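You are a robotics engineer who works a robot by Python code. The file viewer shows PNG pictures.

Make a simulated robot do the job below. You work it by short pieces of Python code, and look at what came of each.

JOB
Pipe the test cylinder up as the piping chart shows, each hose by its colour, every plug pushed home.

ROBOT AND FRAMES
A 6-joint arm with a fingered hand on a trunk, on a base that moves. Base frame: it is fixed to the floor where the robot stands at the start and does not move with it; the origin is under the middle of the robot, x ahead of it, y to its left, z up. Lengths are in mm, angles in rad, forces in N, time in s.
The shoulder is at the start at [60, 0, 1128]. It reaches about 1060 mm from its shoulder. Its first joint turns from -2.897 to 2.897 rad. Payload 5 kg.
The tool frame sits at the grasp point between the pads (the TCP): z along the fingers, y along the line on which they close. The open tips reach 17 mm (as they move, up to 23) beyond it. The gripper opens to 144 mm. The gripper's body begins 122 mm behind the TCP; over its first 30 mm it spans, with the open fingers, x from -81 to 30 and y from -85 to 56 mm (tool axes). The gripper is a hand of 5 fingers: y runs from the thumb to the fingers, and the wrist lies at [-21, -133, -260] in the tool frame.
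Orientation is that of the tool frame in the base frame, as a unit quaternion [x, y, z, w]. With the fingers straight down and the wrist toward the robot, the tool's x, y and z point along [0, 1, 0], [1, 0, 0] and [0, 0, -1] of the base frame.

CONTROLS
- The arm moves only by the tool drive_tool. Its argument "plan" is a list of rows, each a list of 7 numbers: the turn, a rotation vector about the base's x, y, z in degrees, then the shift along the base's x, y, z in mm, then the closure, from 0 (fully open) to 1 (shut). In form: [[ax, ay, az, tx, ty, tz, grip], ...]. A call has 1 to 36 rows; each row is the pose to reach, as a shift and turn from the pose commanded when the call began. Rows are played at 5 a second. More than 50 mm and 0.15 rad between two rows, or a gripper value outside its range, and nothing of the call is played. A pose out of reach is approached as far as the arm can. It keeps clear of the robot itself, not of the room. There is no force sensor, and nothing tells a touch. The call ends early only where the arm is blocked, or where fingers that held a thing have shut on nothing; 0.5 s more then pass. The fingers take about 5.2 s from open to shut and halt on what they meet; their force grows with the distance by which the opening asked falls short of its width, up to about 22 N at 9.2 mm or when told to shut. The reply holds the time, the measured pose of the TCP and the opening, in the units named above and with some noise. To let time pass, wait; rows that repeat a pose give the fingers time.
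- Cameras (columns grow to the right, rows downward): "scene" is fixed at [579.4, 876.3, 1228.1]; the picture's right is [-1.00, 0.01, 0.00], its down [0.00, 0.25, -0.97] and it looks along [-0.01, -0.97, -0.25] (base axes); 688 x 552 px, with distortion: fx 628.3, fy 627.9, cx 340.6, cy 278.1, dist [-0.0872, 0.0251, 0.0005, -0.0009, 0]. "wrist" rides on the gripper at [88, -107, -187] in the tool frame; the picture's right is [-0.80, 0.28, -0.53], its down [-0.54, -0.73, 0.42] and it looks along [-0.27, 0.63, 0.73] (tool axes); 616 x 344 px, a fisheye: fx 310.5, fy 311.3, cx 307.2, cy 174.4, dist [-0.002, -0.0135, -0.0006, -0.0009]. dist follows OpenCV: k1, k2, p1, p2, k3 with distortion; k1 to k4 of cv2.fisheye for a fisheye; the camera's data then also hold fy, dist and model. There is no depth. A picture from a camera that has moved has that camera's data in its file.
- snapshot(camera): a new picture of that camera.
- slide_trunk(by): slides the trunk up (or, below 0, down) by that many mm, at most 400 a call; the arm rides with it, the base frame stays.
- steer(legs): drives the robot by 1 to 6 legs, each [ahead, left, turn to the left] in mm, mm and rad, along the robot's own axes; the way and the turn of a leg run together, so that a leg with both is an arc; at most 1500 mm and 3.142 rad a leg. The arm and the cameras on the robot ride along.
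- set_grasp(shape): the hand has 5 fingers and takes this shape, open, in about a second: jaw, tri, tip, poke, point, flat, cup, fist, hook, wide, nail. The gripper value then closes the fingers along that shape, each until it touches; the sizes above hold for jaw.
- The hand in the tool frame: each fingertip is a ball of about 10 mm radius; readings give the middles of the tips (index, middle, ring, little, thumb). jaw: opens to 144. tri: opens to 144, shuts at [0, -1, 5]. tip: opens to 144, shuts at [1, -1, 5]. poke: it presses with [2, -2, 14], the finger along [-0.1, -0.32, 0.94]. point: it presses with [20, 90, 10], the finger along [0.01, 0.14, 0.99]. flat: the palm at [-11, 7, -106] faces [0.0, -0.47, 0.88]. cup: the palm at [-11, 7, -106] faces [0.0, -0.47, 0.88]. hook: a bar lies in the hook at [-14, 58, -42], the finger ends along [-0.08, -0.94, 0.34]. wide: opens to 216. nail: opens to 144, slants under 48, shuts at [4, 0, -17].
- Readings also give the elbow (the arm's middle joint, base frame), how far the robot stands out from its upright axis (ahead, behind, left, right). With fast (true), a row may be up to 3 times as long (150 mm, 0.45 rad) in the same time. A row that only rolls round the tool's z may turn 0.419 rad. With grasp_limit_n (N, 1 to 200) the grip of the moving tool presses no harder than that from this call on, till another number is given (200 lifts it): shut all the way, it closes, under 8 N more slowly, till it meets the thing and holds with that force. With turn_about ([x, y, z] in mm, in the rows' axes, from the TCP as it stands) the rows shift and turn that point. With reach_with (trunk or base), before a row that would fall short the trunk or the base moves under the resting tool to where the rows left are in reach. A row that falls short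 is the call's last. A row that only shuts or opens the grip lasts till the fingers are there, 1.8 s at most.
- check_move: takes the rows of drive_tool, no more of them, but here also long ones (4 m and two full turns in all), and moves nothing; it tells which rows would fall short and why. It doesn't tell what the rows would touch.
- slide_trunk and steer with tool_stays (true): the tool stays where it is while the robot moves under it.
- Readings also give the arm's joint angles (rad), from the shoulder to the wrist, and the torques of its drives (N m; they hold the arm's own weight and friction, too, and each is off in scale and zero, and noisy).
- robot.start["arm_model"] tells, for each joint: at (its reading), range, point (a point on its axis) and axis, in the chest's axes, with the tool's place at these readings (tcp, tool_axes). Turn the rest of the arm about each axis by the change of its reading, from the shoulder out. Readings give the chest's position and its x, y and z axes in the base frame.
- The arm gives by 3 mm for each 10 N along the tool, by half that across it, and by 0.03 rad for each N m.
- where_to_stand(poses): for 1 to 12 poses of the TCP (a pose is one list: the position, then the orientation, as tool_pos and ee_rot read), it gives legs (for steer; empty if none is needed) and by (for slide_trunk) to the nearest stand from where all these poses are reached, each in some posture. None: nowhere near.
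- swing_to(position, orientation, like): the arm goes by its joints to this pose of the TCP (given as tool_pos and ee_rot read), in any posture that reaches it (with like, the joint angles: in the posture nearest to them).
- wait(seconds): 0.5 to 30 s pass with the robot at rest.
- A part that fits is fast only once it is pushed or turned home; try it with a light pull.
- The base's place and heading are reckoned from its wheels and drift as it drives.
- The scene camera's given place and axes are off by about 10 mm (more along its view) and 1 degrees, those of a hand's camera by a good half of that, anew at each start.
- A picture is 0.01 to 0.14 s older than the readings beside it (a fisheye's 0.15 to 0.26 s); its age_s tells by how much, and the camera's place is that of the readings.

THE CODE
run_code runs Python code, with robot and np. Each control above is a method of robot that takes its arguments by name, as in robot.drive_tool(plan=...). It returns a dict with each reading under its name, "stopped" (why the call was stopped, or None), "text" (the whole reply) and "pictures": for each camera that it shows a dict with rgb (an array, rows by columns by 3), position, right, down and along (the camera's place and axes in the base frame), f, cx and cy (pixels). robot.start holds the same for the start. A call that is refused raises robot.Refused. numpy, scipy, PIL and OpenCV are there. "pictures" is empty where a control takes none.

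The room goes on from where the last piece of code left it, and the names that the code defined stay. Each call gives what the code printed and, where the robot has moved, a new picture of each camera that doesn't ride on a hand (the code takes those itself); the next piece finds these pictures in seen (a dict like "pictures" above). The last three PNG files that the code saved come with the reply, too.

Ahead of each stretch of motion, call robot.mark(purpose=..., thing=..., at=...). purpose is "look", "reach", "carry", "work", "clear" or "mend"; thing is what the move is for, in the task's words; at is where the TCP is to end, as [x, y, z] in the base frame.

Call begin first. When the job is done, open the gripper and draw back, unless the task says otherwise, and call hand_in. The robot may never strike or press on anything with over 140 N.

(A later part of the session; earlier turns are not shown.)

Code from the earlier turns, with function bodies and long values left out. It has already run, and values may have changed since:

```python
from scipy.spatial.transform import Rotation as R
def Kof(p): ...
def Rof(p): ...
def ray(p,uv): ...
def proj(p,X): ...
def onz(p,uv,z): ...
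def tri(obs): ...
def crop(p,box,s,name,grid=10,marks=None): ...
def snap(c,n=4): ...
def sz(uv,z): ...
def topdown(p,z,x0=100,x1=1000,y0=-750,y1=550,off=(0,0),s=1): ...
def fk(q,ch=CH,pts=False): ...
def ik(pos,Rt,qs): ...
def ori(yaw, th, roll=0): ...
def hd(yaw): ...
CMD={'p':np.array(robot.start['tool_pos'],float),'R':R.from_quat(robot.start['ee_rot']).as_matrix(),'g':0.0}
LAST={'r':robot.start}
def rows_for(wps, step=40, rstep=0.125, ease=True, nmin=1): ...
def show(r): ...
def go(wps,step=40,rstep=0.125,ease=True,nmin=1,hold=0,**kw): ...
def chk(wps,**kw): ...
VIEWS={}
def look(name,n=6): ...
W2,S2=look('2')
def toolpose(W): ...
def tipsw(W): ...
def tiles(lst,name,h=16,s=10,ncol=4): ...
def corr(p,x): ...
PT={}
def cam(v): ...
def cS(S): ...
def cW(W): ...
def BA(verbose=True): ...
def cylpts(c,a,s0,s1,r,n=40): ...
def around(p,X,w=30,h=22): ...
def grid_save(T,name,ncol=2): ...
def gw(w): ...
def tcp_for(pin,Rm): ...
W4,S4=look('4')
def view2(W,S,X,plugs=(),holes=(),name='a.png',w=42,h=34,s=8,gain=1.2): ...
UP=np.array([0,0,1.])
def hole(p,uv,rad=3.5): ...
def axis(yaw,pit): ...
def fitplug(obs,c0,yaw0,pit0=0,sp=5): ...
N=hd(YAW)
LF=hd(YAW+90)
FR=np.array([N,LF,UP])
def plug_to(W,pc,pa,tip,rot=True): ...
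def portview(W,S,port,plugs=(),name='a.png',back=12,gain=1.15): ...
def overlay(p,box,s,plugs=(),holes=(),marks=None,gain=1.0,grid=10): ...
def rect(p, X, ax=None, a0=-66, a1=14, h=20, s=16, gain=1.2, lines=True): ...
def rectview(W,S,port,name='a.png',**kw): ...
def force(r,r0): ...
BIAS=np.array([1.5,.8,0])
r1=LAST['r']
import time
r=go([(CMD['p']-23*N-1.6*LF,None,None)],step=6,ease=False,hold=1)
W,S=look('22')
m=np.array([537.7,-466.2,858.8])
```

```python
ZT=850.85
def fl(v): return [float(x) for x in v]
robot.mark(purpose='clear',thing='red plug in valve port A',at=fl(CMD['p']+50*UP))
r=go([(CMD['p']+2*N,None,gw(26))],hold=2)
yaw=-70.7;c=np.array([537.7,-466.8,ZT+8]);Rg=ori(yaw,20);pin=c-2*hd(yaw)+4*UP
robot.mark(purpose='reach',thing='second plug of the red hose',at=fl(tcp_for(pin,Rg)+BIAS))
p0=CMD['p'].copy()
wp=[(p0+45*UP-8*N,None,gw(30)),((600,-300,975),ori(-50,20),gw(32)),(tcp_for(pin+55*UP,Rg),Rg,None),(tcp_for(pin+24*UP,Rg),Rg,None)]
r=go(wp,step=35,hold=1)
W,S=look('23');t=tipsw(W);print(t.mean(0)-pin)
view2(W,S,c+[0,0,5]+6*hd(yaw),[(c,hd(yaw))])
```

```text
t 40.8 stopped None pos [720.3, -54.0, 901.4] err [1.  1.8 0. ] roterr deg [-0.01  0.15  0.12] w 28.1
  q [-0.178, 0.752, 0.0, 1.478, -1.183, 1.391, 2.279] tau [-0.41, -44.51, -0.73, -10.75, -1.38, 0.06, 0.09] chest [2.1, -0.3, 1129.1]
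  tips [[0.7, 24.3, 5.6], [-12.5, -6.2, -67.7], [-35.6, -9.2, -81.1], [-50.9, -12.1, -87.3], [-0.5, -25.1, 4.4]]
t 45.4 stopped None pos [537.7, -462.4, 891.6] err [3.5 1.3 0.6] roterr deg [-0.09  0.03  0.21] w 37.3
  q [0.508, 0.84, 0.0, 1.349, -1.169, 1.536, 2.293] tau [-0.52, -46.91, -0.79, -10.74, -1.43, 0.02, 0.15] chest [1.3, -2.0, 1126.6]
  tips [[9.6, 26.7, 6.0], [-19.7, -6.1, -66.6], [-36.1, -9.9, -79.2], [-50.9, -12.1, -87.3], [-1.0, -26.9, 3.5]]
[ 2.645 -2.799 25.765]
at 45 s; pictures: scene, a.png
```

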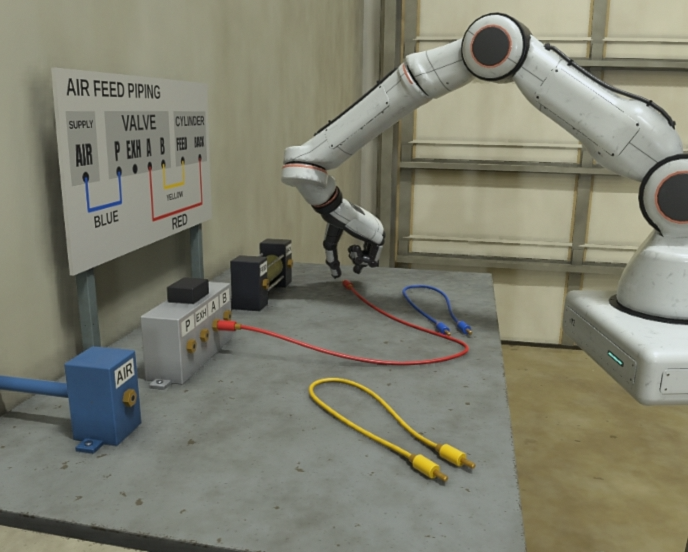

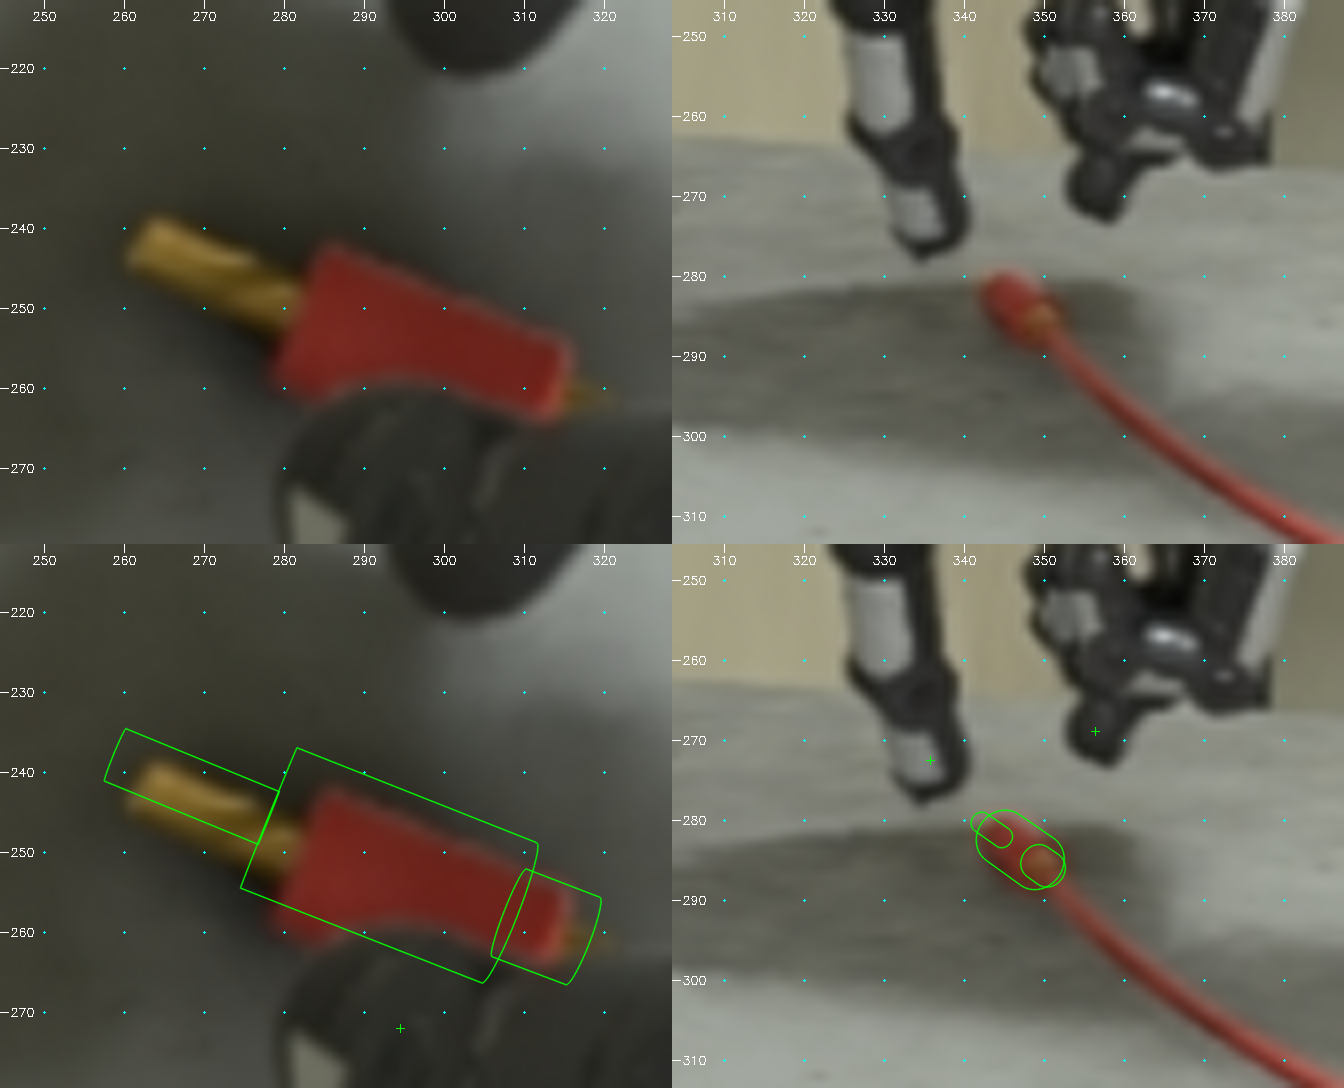

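```python
print(LAST['r']['text'])
r=robot.wait(seconds=.5);show(r)
W,S=look('23');t=tipsw(W);print(t.mean(0)-pin)
view2(W,S,c+[0,0,5]+6*hd(yaw),[(c,hd(yaw))])
grid_save([crop(p['rgb']*1.5,(250,70,480,330),3,None,0) for p in (W,W4)],'b.png')
```

```text
time: 45.4
tool_pos: [537.7, -462.4, 891.6]
ee_rot: [0.804, -0.568, 0.142, 0.101]
grip_width: 37.3
shape: tip
fingertips: [[9.6, 26.7, 6.0], [-19.7, -6.1, -66.6], [-36.1, -9.9, -79.2], [-50.9, -12.1, -87.3], [-1.0, -26.9, 3.5]]
joint angles: [0.508, 0.84, 0.0, 1.349, -1.169, 1.536, 2.293]
joint torques: [-0.52, -46.91, -0.79, -10.74, -1.43, 0.02, 0.15]
elbow: [313.4, -141.9, 1333.5]
joints allow a turn about the tool's z of: [1.396, -1.92]
trunk travel left (down, up): [-537.0, 53.0]
robot x, y, heading: [-2.4, -0.3, 0.0]
stands out: [691.0, 319.0, 319.0, 497.0]
chest position: [1.3, -2.0, 1126.6]
chest axes: [[1.0, 0.0, -0.0013], [0.0, 1.0, 0.0006], [0.0013, -0.0006, 1.0]]
t 45.9 stopped None pos [537.6, -462.4, 891.4] err [3.4 1.3 0.4] roterr deg [-0.09  0.03  0.21] w 37.3
  q [0.508, 0.84, 0.0, 1.349, -1.169, 1.536, 2.292] tau [-0.44, -46.38, -0.92, -10.78, -1.37, 0.03, 0.08] chest [1.3, -2.1, 1126.6]
  tips [[9.6, 26.7, 6.0], [-19.7, -6.1, -66.6], [-36.1, -9.9, -79.2], [-51.6, -11.3, -87.8], [-1.0, -26.9, 3.5]]
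[ 2.545 -2.799 25.565]
at 46 s; pictures: scene, a.png, b.png
```

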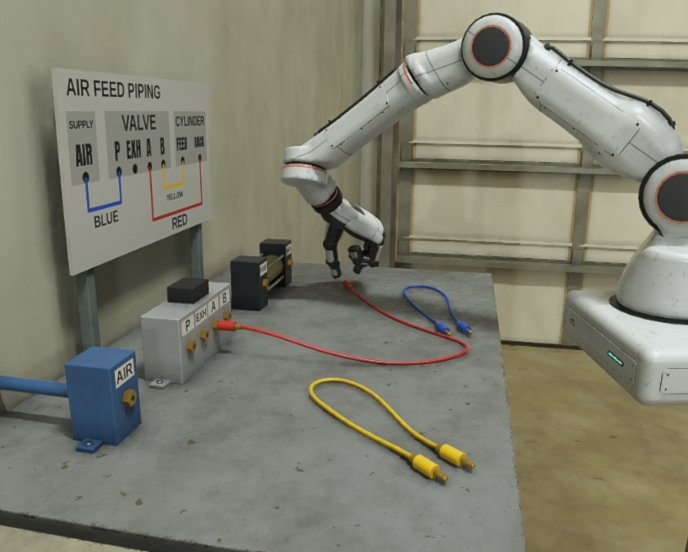

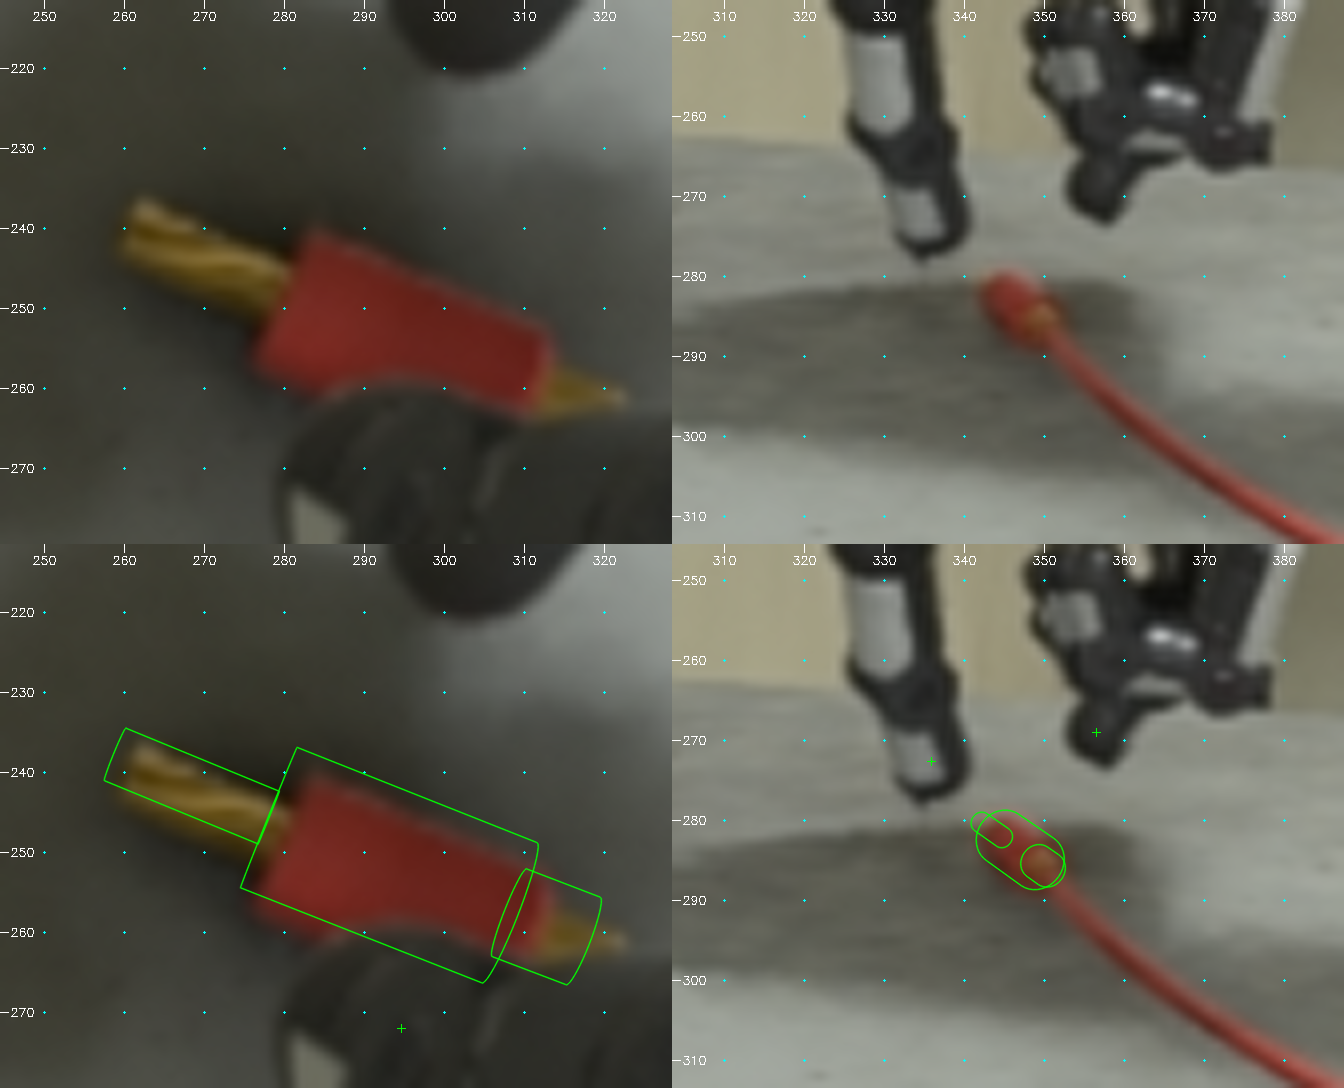

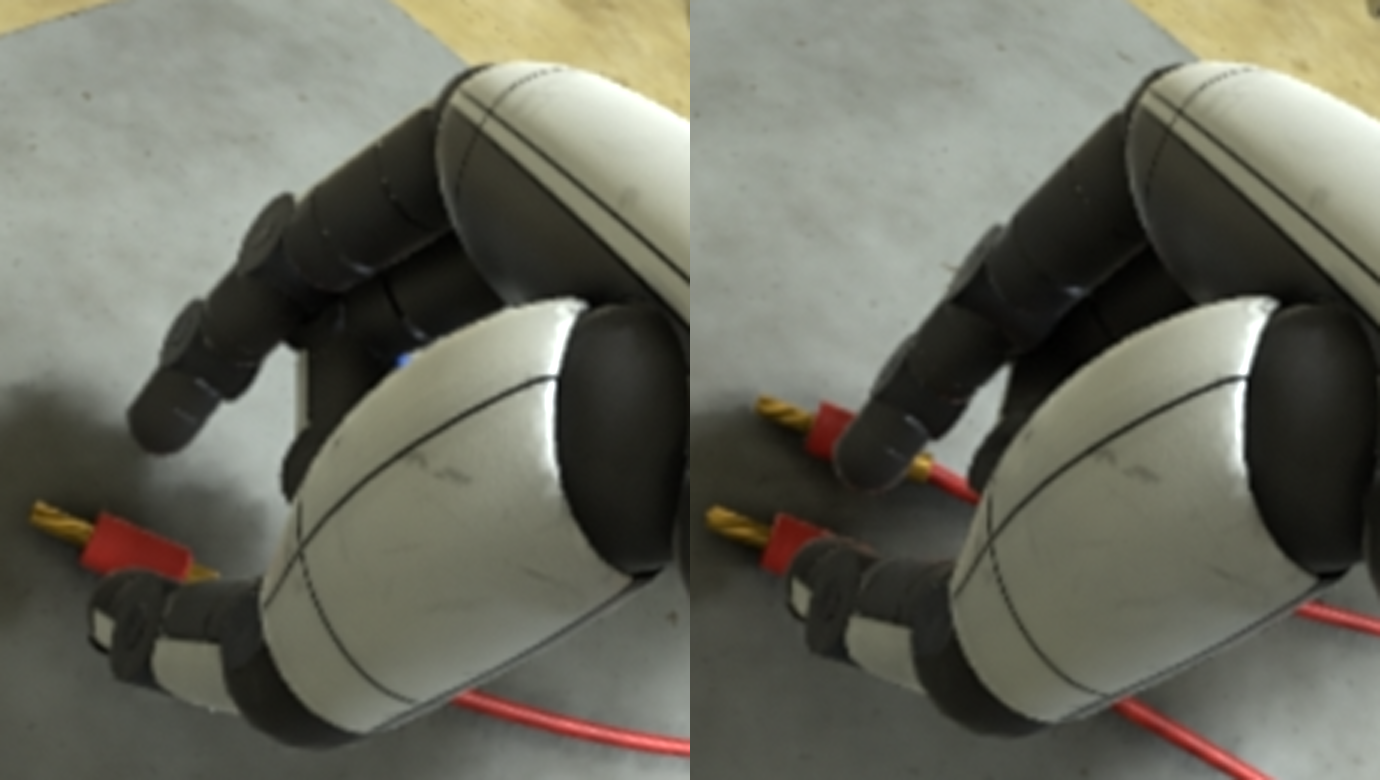

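```python
p1=CMD['p'].copy();p1[2]=866.4
r=go([(p1,None,gw(22))],step=7,ease=False,hold=1)
W,S=look('24');t=tipsw(W);print(t-pin)
view2(W,S,c+[0,0,5]+6*hd(yaw),[(c,hd(yaw))])
```

```text
t 47.4 stopped None pos [535.5, -461.9, 867.0] err [1.3 1.8 0.6] roterr deg [-0.01  0.11  0.11] w 33.4
  q [0.508, 0.878, 0.0, 1.349, -1.162, 1.499, 2.334] tau [-0.2, -47.56, -0.64, -10.03, -1.29, 0.1, 0.1] chest [1.4, -2.1, 1126.6]
  tips [[11.1, 16.9, 2.9], [-20.5, -5.9, -71.3], [-36.0, -10.2, -82.1], [-52.1, -12.0, -91.3], [1.3, -8.6, 1.2]]
[[-13.682 -13.376   5.249]
 [  7.113   4.33    3.449]]
at 48 s; pictures: scene, a.png
```

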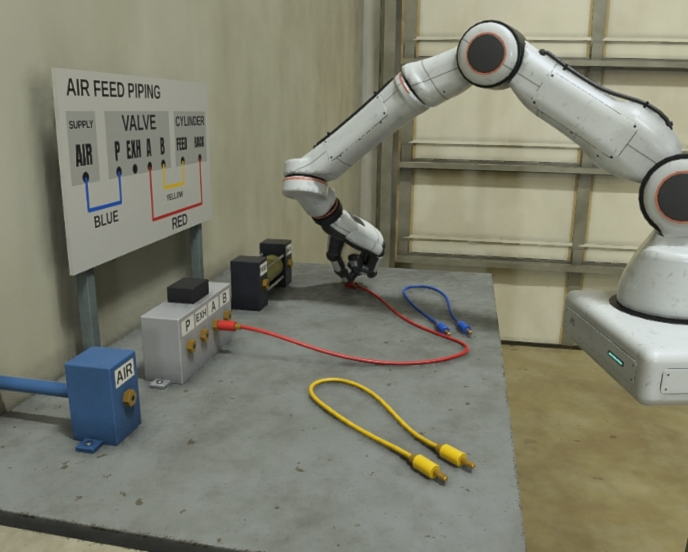

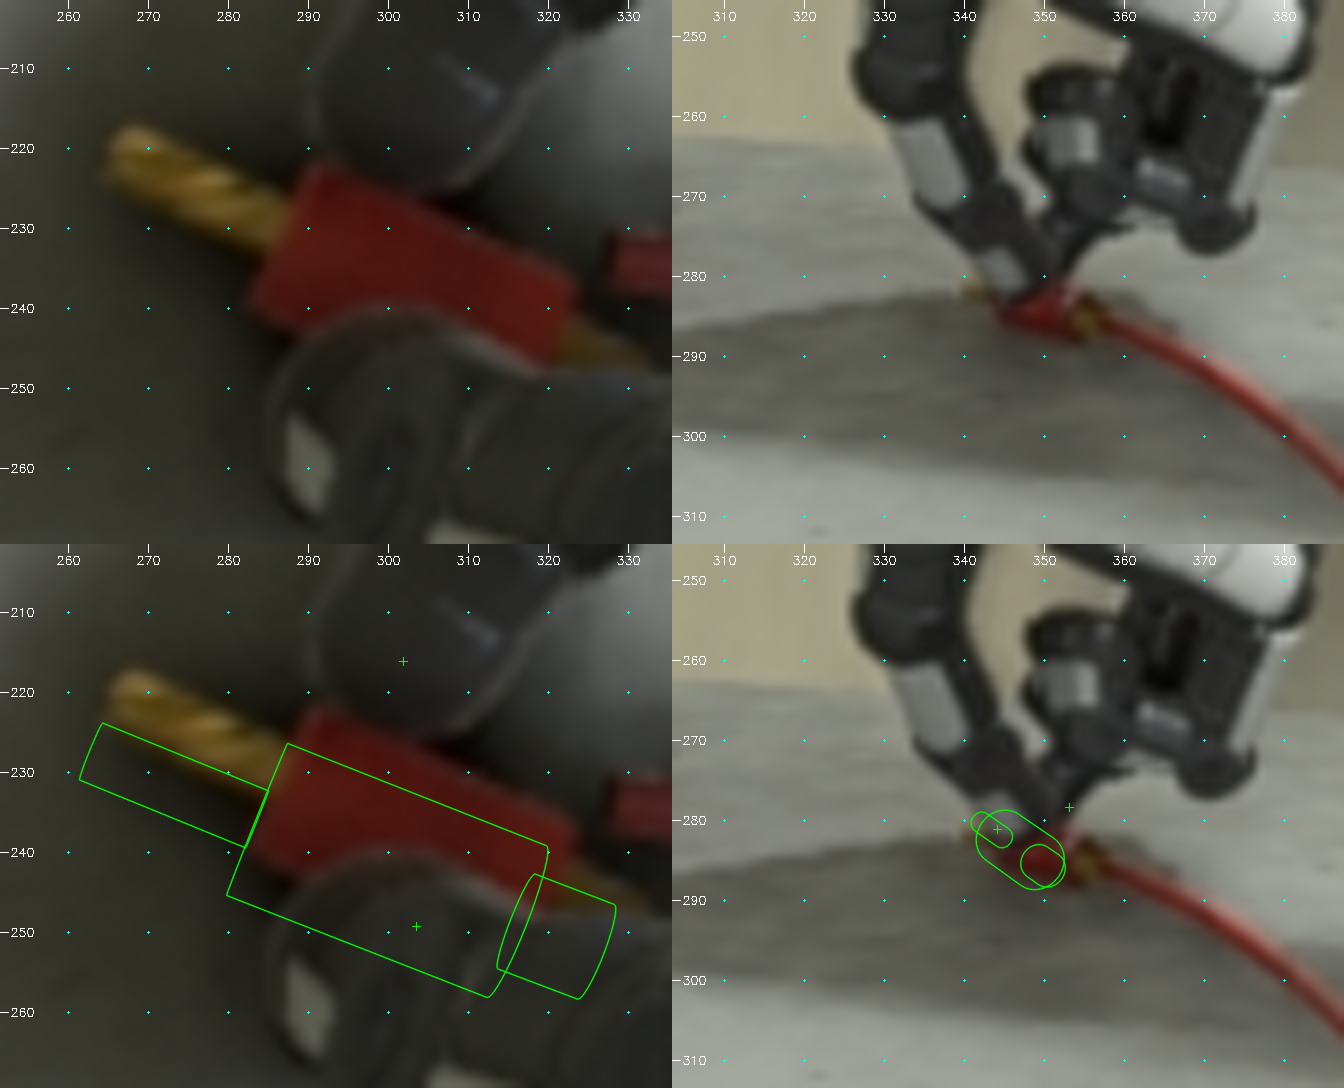

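```python
robot.mark(purpose='mend',thing='open the pinch over the second plug of the red hose',at=fl(CMD['p']+22*UP))
r=go([(CMD['p'],None,gw(45))])
r=go([(CMD['p']+22*UP,None,gw(70))],step=6,ease=False,hold=2)
W,S=look('25');t=tipsw(W);print(t-pin)
view2(W,S,c+[0,0,5]+6*hd(yaw),[(c,hd(yaw))])
grid_save([crop(p['rgb']*1.5,(250,70,480,330),3,None,0) for p in (W,W2)],'b.png')
```

```text
t 48.9 stopped None pos [537.3, -462.2, 867.6] err [3.1 1.5 1.2] roterr deg [-0.05 -0.14  0.14] w 47.8
  q [0.508, 0.876, 0.0, 1.349, -1.161, 1.497, 2.334] tau [-0.91, -44.38, -0.52, -8.99, -0.81, -0.18, -0.16] chest [1.1, -2.0, 1126.7]
  tips [[2.0, 33.2, 5.8], [-13.0, -6.0, -66.9], [-35.6, -9.8, -79.3], [-52.1, -11.9, -88.2], [-0.2, -36.0, 4.3]]
t 50.2 stopped None pos [535.0, -462.1, 887.8] err [ 0.8  1.6 -0.6] roterr deg [-0.08  0.02  0.12] w 67.4
  q [0.508, 0.843, 0.0, 1.354, -1.168, 1.527, 2.3] tau [-0.45, -45.83, -0.82, -10.79, -1.4, 0.11, 0.15] chest [1.3, -2.1, 1126.6]
  tips [[0.5, 45.5, 5.1], [-12.0, -5.4, -67.5], [-35.6, -9.8, -79.3], [-52.1, -11.9, -88.2], [-0.4, -46.1, 4.0]]
[[-44.217 -14.408  20.368]
 [ 41.767  17.197  21.018]]
at 50 s; pictures: scene, a.png, b.png
```

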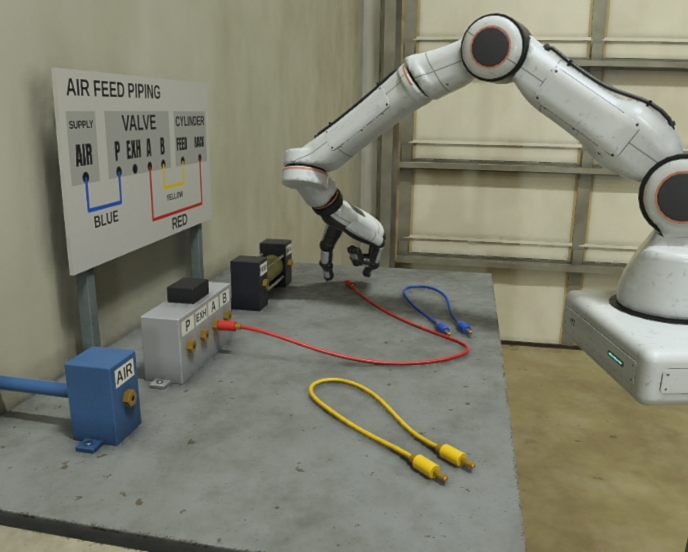

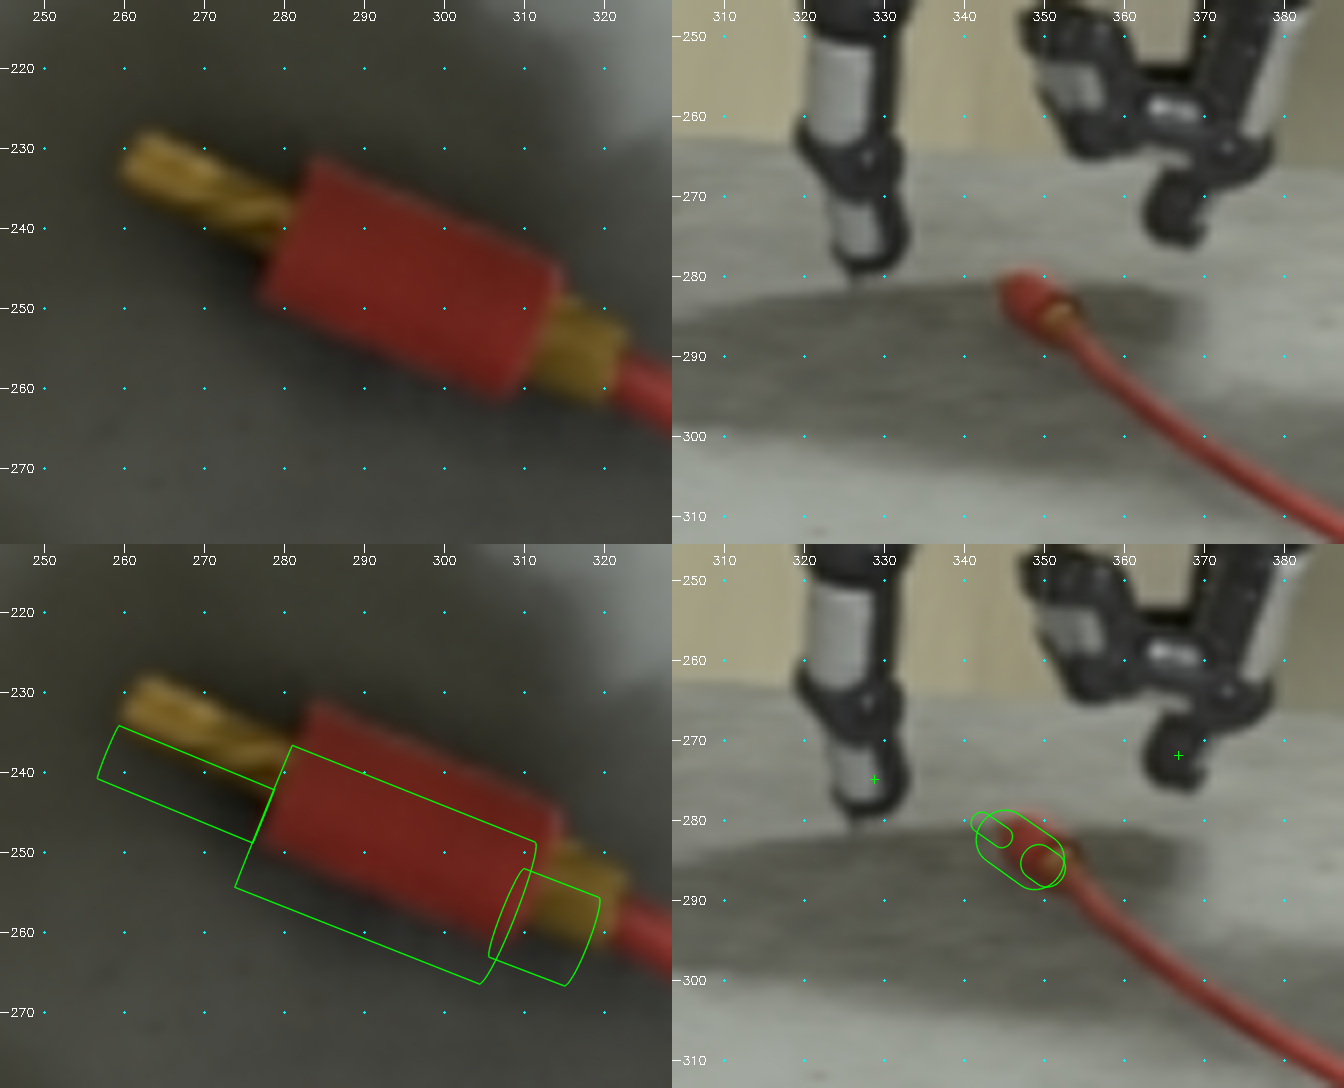

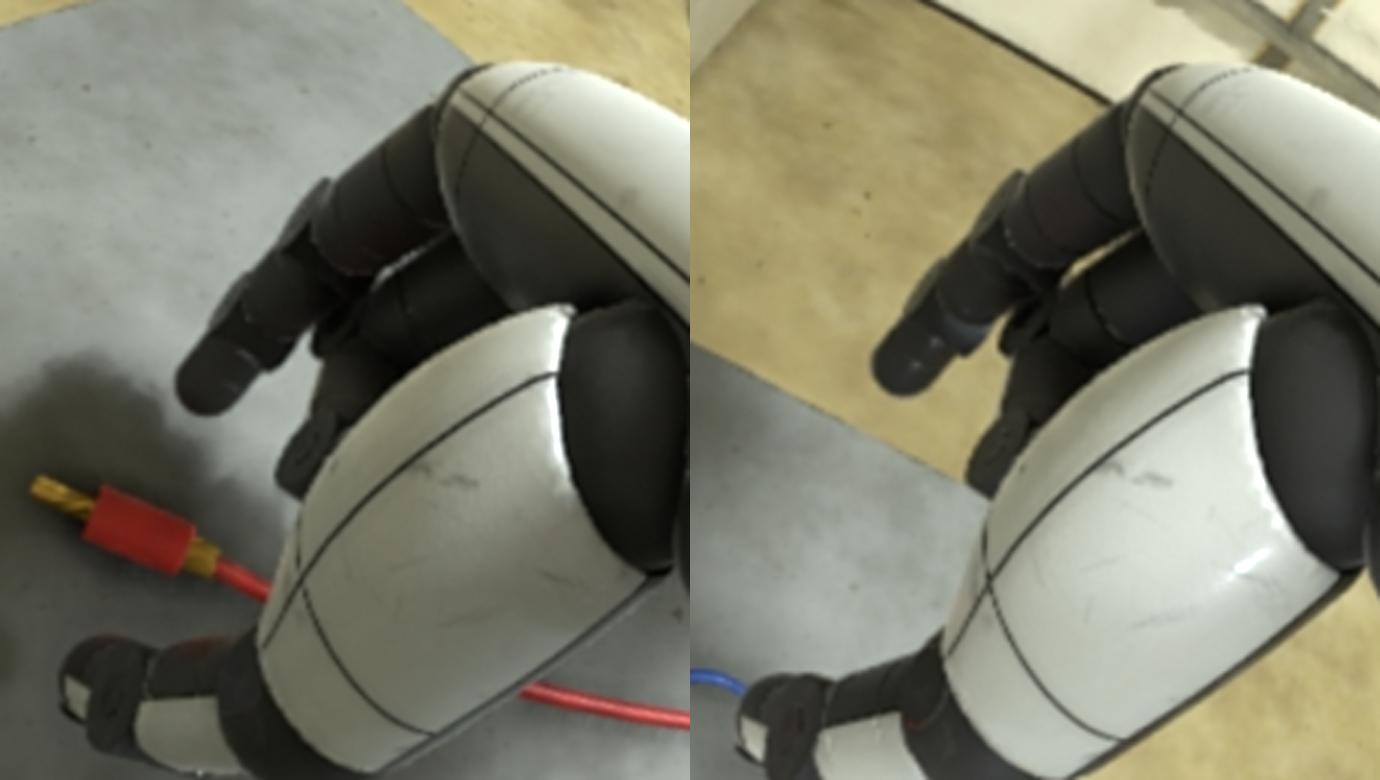

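```python
def lying(p,tip,cen,back=None,z=None):
    z=ZT+8 if z is None else z
    T=onz(p,tip,z);C=onz(p,cen,z);B=onz(p,back,z) if back is not None else C
    d=T-B;yaw=np.degrees(np.arctan2(d[1],d[0]));print('centre',C,'yaw',yaw,'tip dist',np.linalg.norm(T-C),'len',np.linalg.norm(d));return C,yaw
c,yaw=lying(cW(W),(261,230.3),(295.8,246.5),(322.3,257.5))
Rg=ori(yaw,20);pin=c-2*hd(yaw)+4*UP;BIAS=np.array([1.5,1.5,0])
pg=tcp_for(pin,Rg);pg[2]=866.2
robot.mark(purpose='reach',thing='second plug of the red hose',at=fl(pg+BIAS))
r=go([(pg+19*UP,Rg,gw(23))],ease=False,nmin=9,hold=2)
def ok(r): return abs(r['fingertips'][0][0]-1)<3.5 and r['fingertips'][4][1]<-19
print(ok(r))
if ok(r):
    r=go([(pg,None,None)],step=7,ease=False,hold=1)
W,S=look('26');t=tipsw(W);print(t-pin)
view2(W,S,c+[0,0,5]+6*hd(yaw),[(c,hd(yaw))])
```

```text
centre [ 532.138 -467.727  858.85 ] yaw -73.07905849858449 tip dist 32.209938554075904 len 56.475802258479256
t 52.9 stopped None pos [530.2, -464.2, 885.7] err [1.4 1.  0.5] roterr deg [ 0.17 -0.06 -0.06] w 26.0
  q [0.517, 0.857, 0.0, 1.335, -1.157, 1.555, 2.307] tau [-0.56, -46.8, -0.65, -10.55, -1.36, 0.05, 0.1] chest [1.3, -2.1, 1126.6]
  tips [[1.3, 18.7, 3.8], [-11.8, -5.9, -69.4], [-35.3, -9.7, -79.6], [-51.6, -11.1, -89.7], [0.1, -19.2, 3.1]]
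True
t 53.9 stopped None pos [529.9, -463.3, 868.4] err [1.1 1.9 2.2] roterr deg [ 0.12 -0.31 -0.02] w 24.8
  q [0.517, 0.881, 0.0, 1.339, -1.15, 1.524, 2.34] tau [-0.69, -41.92, -0.8, -9.19, -0.92, -0.07, 0.05] chest [1.1, -1.9, 1126.8]
  tips [[1.3, 22.1, 6.1], [-13.1, -5.2, -67.0], [-34.9, -10.0, -79.8], [-52.1, -12.1, -88.0], [0.0, -22.2, 4.4]]
[[-21.811  -7.064   0.134]
 [ 20.045   7.536   1.542]]
at 54 s; pictures: scene, a.png
```

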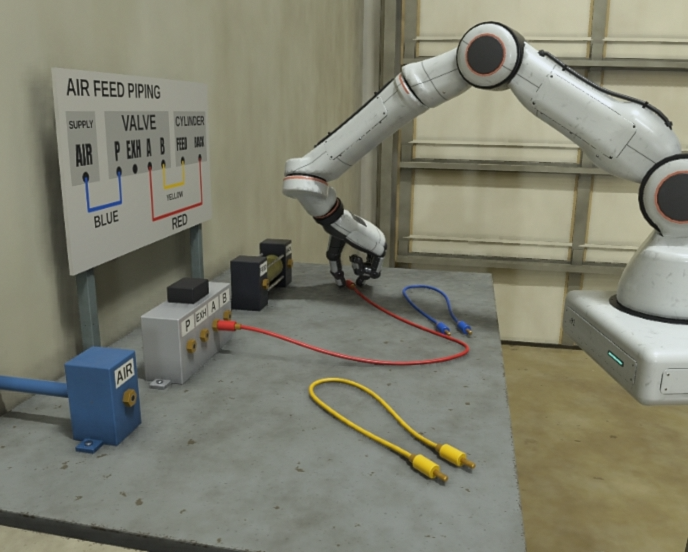

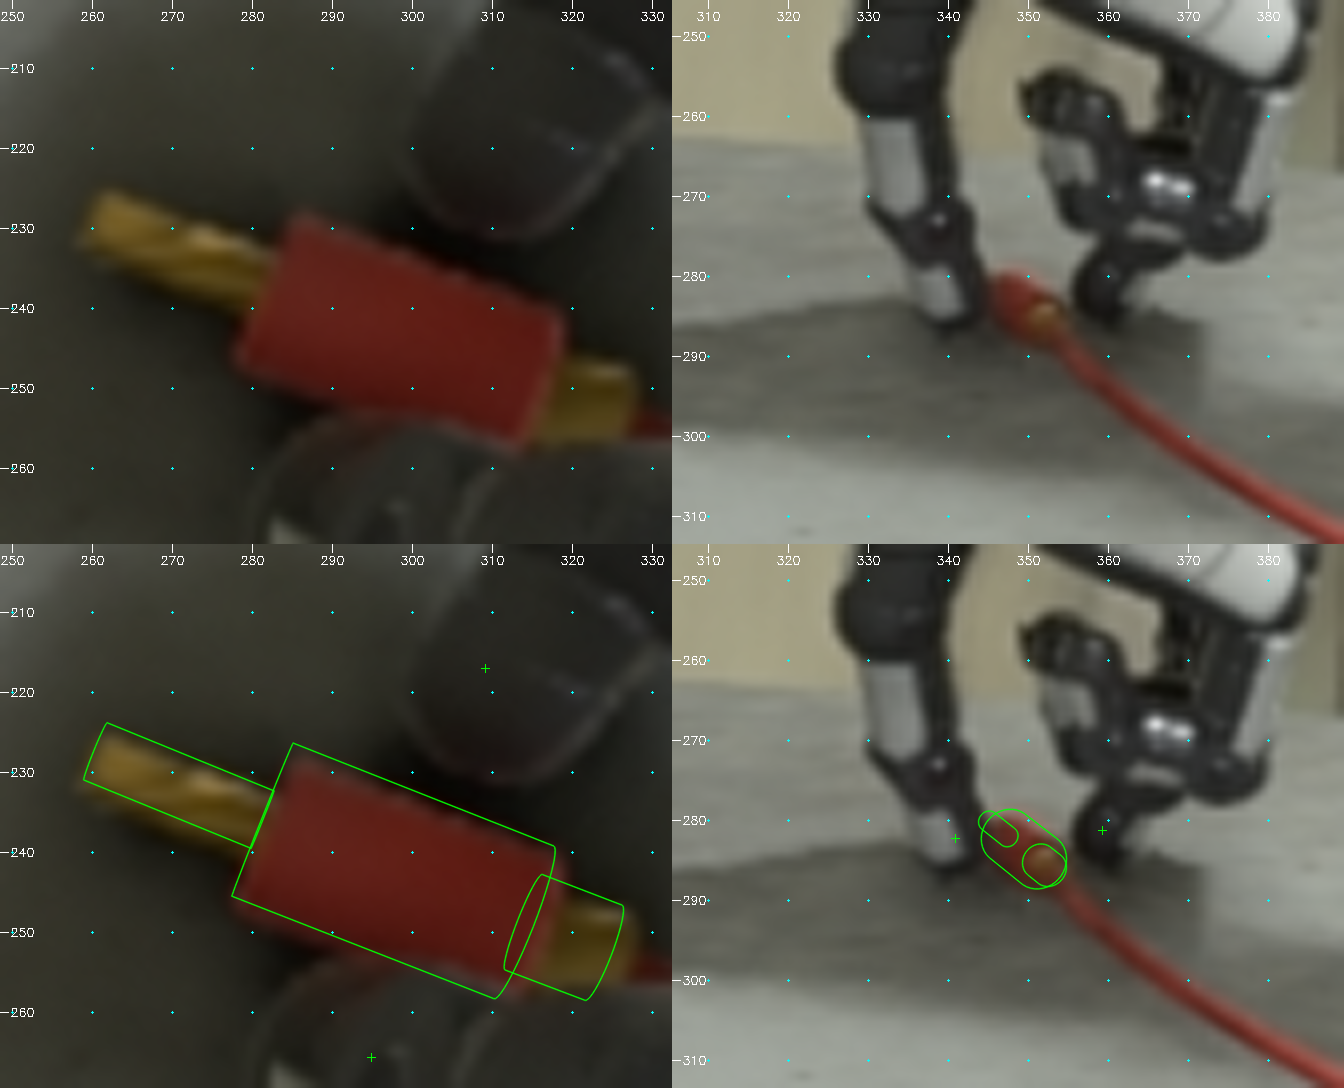

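```python
RINS=VIEWS['9'][0]['cmd'][1];OFFT=np.array([-37.2,-.4,9.5])
def tcp_tip(port,gap): return PT[port]-gap*N+OFFT@FR-BIAS
r=go([(CMD['p'],None,1.0)],hold=2)
robot.mark(purpose='carry',thing='second plug of the red hose to cylinder port BACK',at=fl(tcp_tip('back',-13)+BIAS))
r=go([(CMD['p']+20*UP,None,None)],step=8,ease=False)
if r['grip_width']>5 and not r['stopped']:
    p1=tcp_tip('back',13)
    r=go([(p1-30*N+3*UP,RINS,None),(p1,RINS,None)],step=14,rstep=.11,hold=2)
W,S=look('27');M=rectview(W,S,'back',a0=-72,a1=12,s=15,gain=1.4)
```

```text
t 55.8 stopped None pos [531.6, -463.4, 867.7] err [2.8 1.8 1.5] roterr deg [ 0.11 -0.29  0.07] w 8.6
  q [0.517, 0.881, 0.0, 1.337, -1.152, 1.525, 2.339] tau [-0.24, -41.99, -0.72, -8.76, -0.73, 0.38, -0.09] chest [1.2, -2.0, 1126.7]
  tips [[2.5, 12.0, 5.6], [-12.7, -4.5, -79.0], [-35.4, -9.1, -89.2], [-52.5, -9.0, -97.2], [0.3, -14.9, 4.0]]
t 56.8 stopped None pos [529.5, -464.4, 886.4] err [0.7 0.8 0.2] roterr deg [ 0.11 -0.18 -0.21] w 6.8
  q [0.518, 0.853, 0.0, 1.337, -1.157, 1.553, 2.306] tau [-0.38, -46.32, -0.91, -10.91, -1.4, 0.09, 0.12] chest [1.3, -2.1, 1126.6]
  tips [[1.1, 13.3, 5.7], [-12.6, -3.1, -84.3], [-35.9, -6.2, -93.0], [-53.3, -6.5, -100.7], [-0.7, -16.1, 4.9]]
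t 60.8 stopped None pos [613.9, -479.9, 910.8] err [1.1 0.3 0.6] roterr deg [0.03 0.1  0.15] w 7.9
  q [0.59, 0.656, 0.0, 1.606, -1.18, 0.71, 1.906] tau [-0.55, -45.66, -0.82, -12.14, -0.96, -0.5, 0.1] chest [1.2, -2.2, 1126.6]
  tips [[1.0, 12.9, 6.2], [-12.6, -3.1, -84.3], [-36.1, -5.8, -92.9], [-52.5, -7.8, -100.1], [1.8, -16.1, 3.9]]
up dirs (N,LF,UP): [array([-0.  , -0.89,  0.45]), array([ 0.  , -0.24,  0.97])]
at 61 s; pictures: scene, a.png
```

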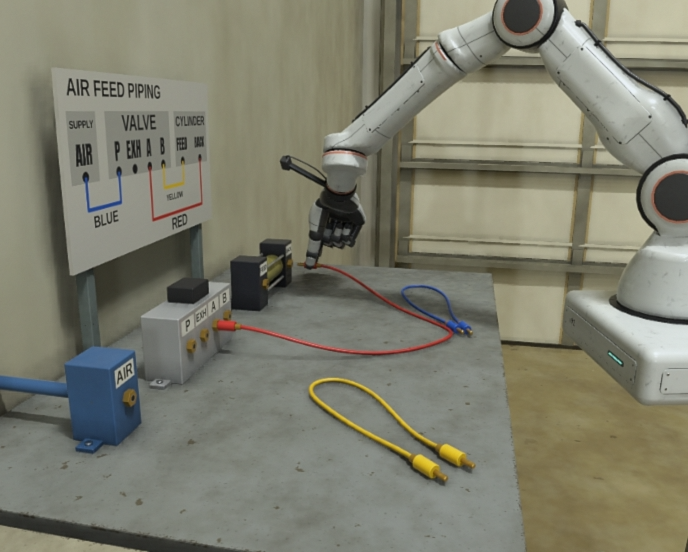

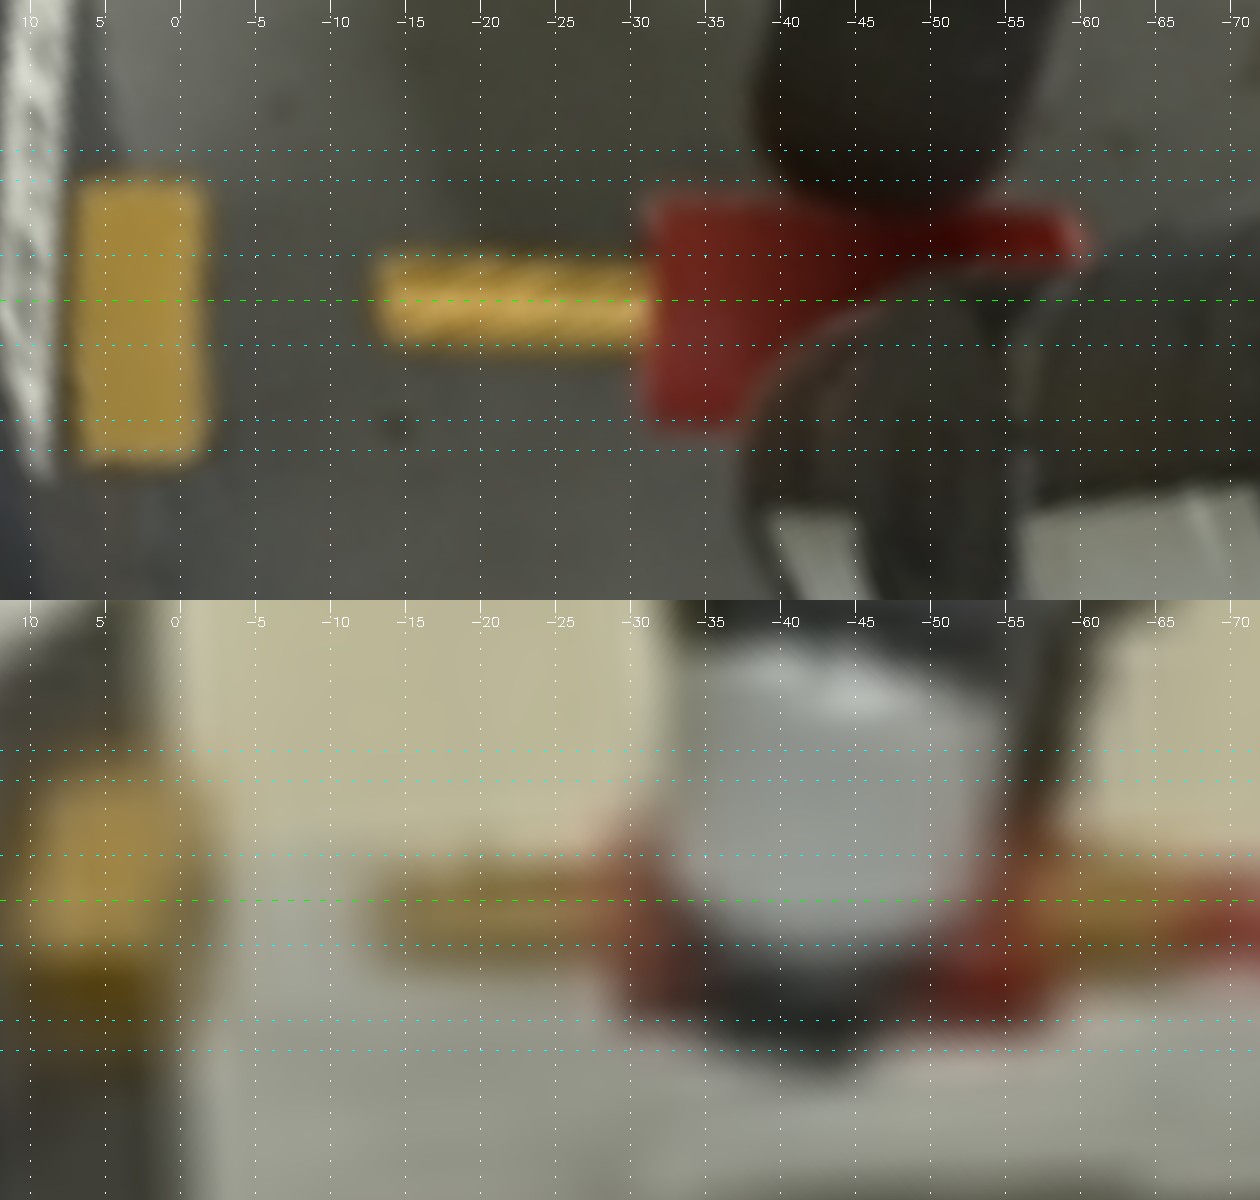

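```python
def adjust(fwd,dw,ds,dyaw=0,dpit=0,hold=2):
    d=np.linalg.solve(M,[dw,ds]);print('LF,UP',d)
    dR=(R.from_rotvec(UP*np.radians(dyaw))*R.from_rotvec(-LF*np.radians(dpit))).as_matrix();o=OFFT@FR
    return go([(CMD['p']+fwd*N+d[0]*LF+d[1]*UP+dR@o-o,dR@CMD['R'],None)],step=4,rstep=.04,ease=False,hold=hold)
r=adjust(8,-1.35,.7,dyaw=2)
W,S=look('28');M=rectview(W,S,'back',gain=1.4)
```

```text
LF,UP [2.151 1.259]
t 62.1 stopped None pos [622.4, -480.5, 910.7] err [ 1.6  0.7 -0.8] roterr deg [0.22 0.23 0.04] w 6.9
  q [0.592, 0.665, 0.0, 1.587, -1.159, 0.691, 1.862] tau [-0.39, -46.48, -1.01, -11.96, -1.04, -0.76, 0.16] chest [1.2, -2.2, 1126.6]
  tips [[1.0, 12.9, 6.2], [-12.6, -3.1, -84.3], [-36.1, -5.8, -92.9], [-52.5, -7.8, -100.1], [1.8, -16.0, 5.5]]
up dirs (N,LF,UP): [array([-0.  , -0.89,  0.45]), array([ 0.  , -0.24,  0.97])]
at 67 s; pictures: scene, a.png
```

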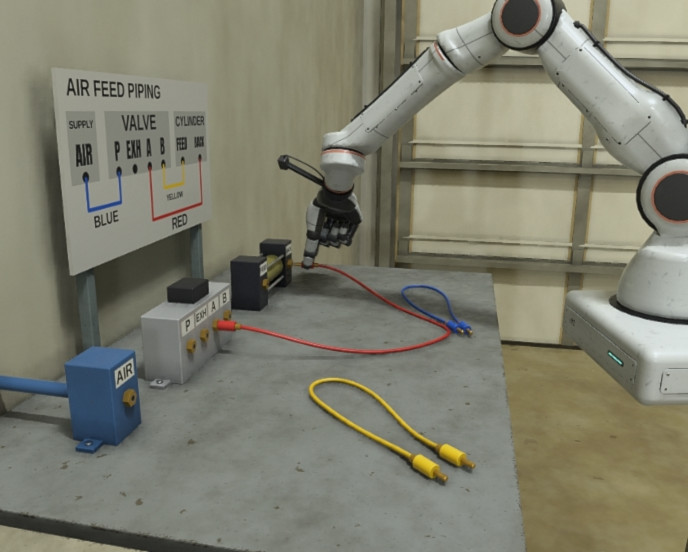

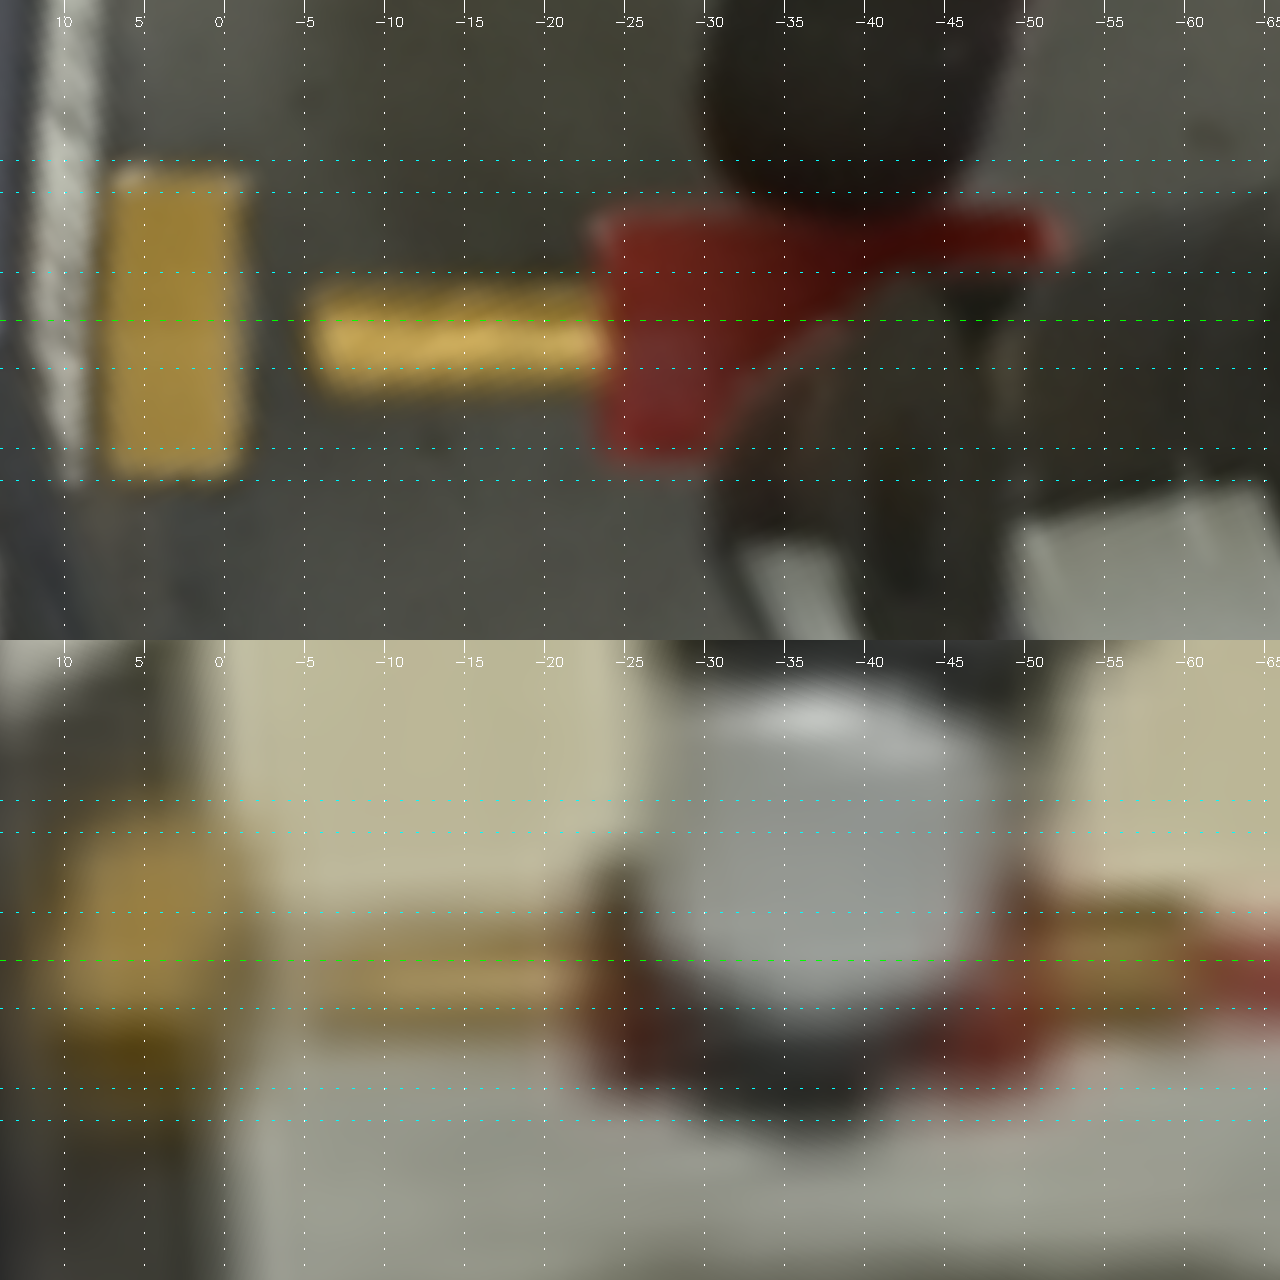

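```python
r0=LAST['r']
robot.mark(purpose='work',thing='push the red plug home in cylinder port BACK',at=fl(np.array(r0['tool_pos'])+20*N))
def start_in(dw,ds,fwd):
    d=np.linalg.solve(M,[dw,ds]);print('LF,UP',d);o=d[0]*LF+d[1]*UP
    return go([(CMD['p']+2*N+o,None,None),(CMD['p']+fwd*N+o,None,None)],step=2.6,ease=False,hold=1)
r=start_in(1.15,.9,12);print('F',force(r,r0))
W,S=look('29');M=rectview(W,S,'back',gain=1.5)
```

```text
LF,UP [-0.938  0.693]
t 68.9 stopped None pos [633.7, -483.5, 913.1] err [1.4 1.2 0.9] roterr deg [0.22 0.23 0.04] w 6.5
  q [0.583, 0.689, 0.0, 1.541, -1.141, 0.712, 1.834] tau [-1.04, -43.71, -0.53, -11.71, -0.81, -0.99, 0.12] chest [1.0, -2.1, 1126.7]
  tips [[2.7, 6.9, 4.1], [-12.6, -3.1, -84.3], [-36.1, -5.8, -92.9], [-52.5, -7.8, -100.1], [0.9, -9.4, 2.7]]
F [ 1.5  0.3 -2.2]
up dirs (N,LF,UP): [array([-0.  , -0.89,  0.45]), array([ 0.  , -0.24,  0.97])]
at 69 s; pictures: scene, a.png
```

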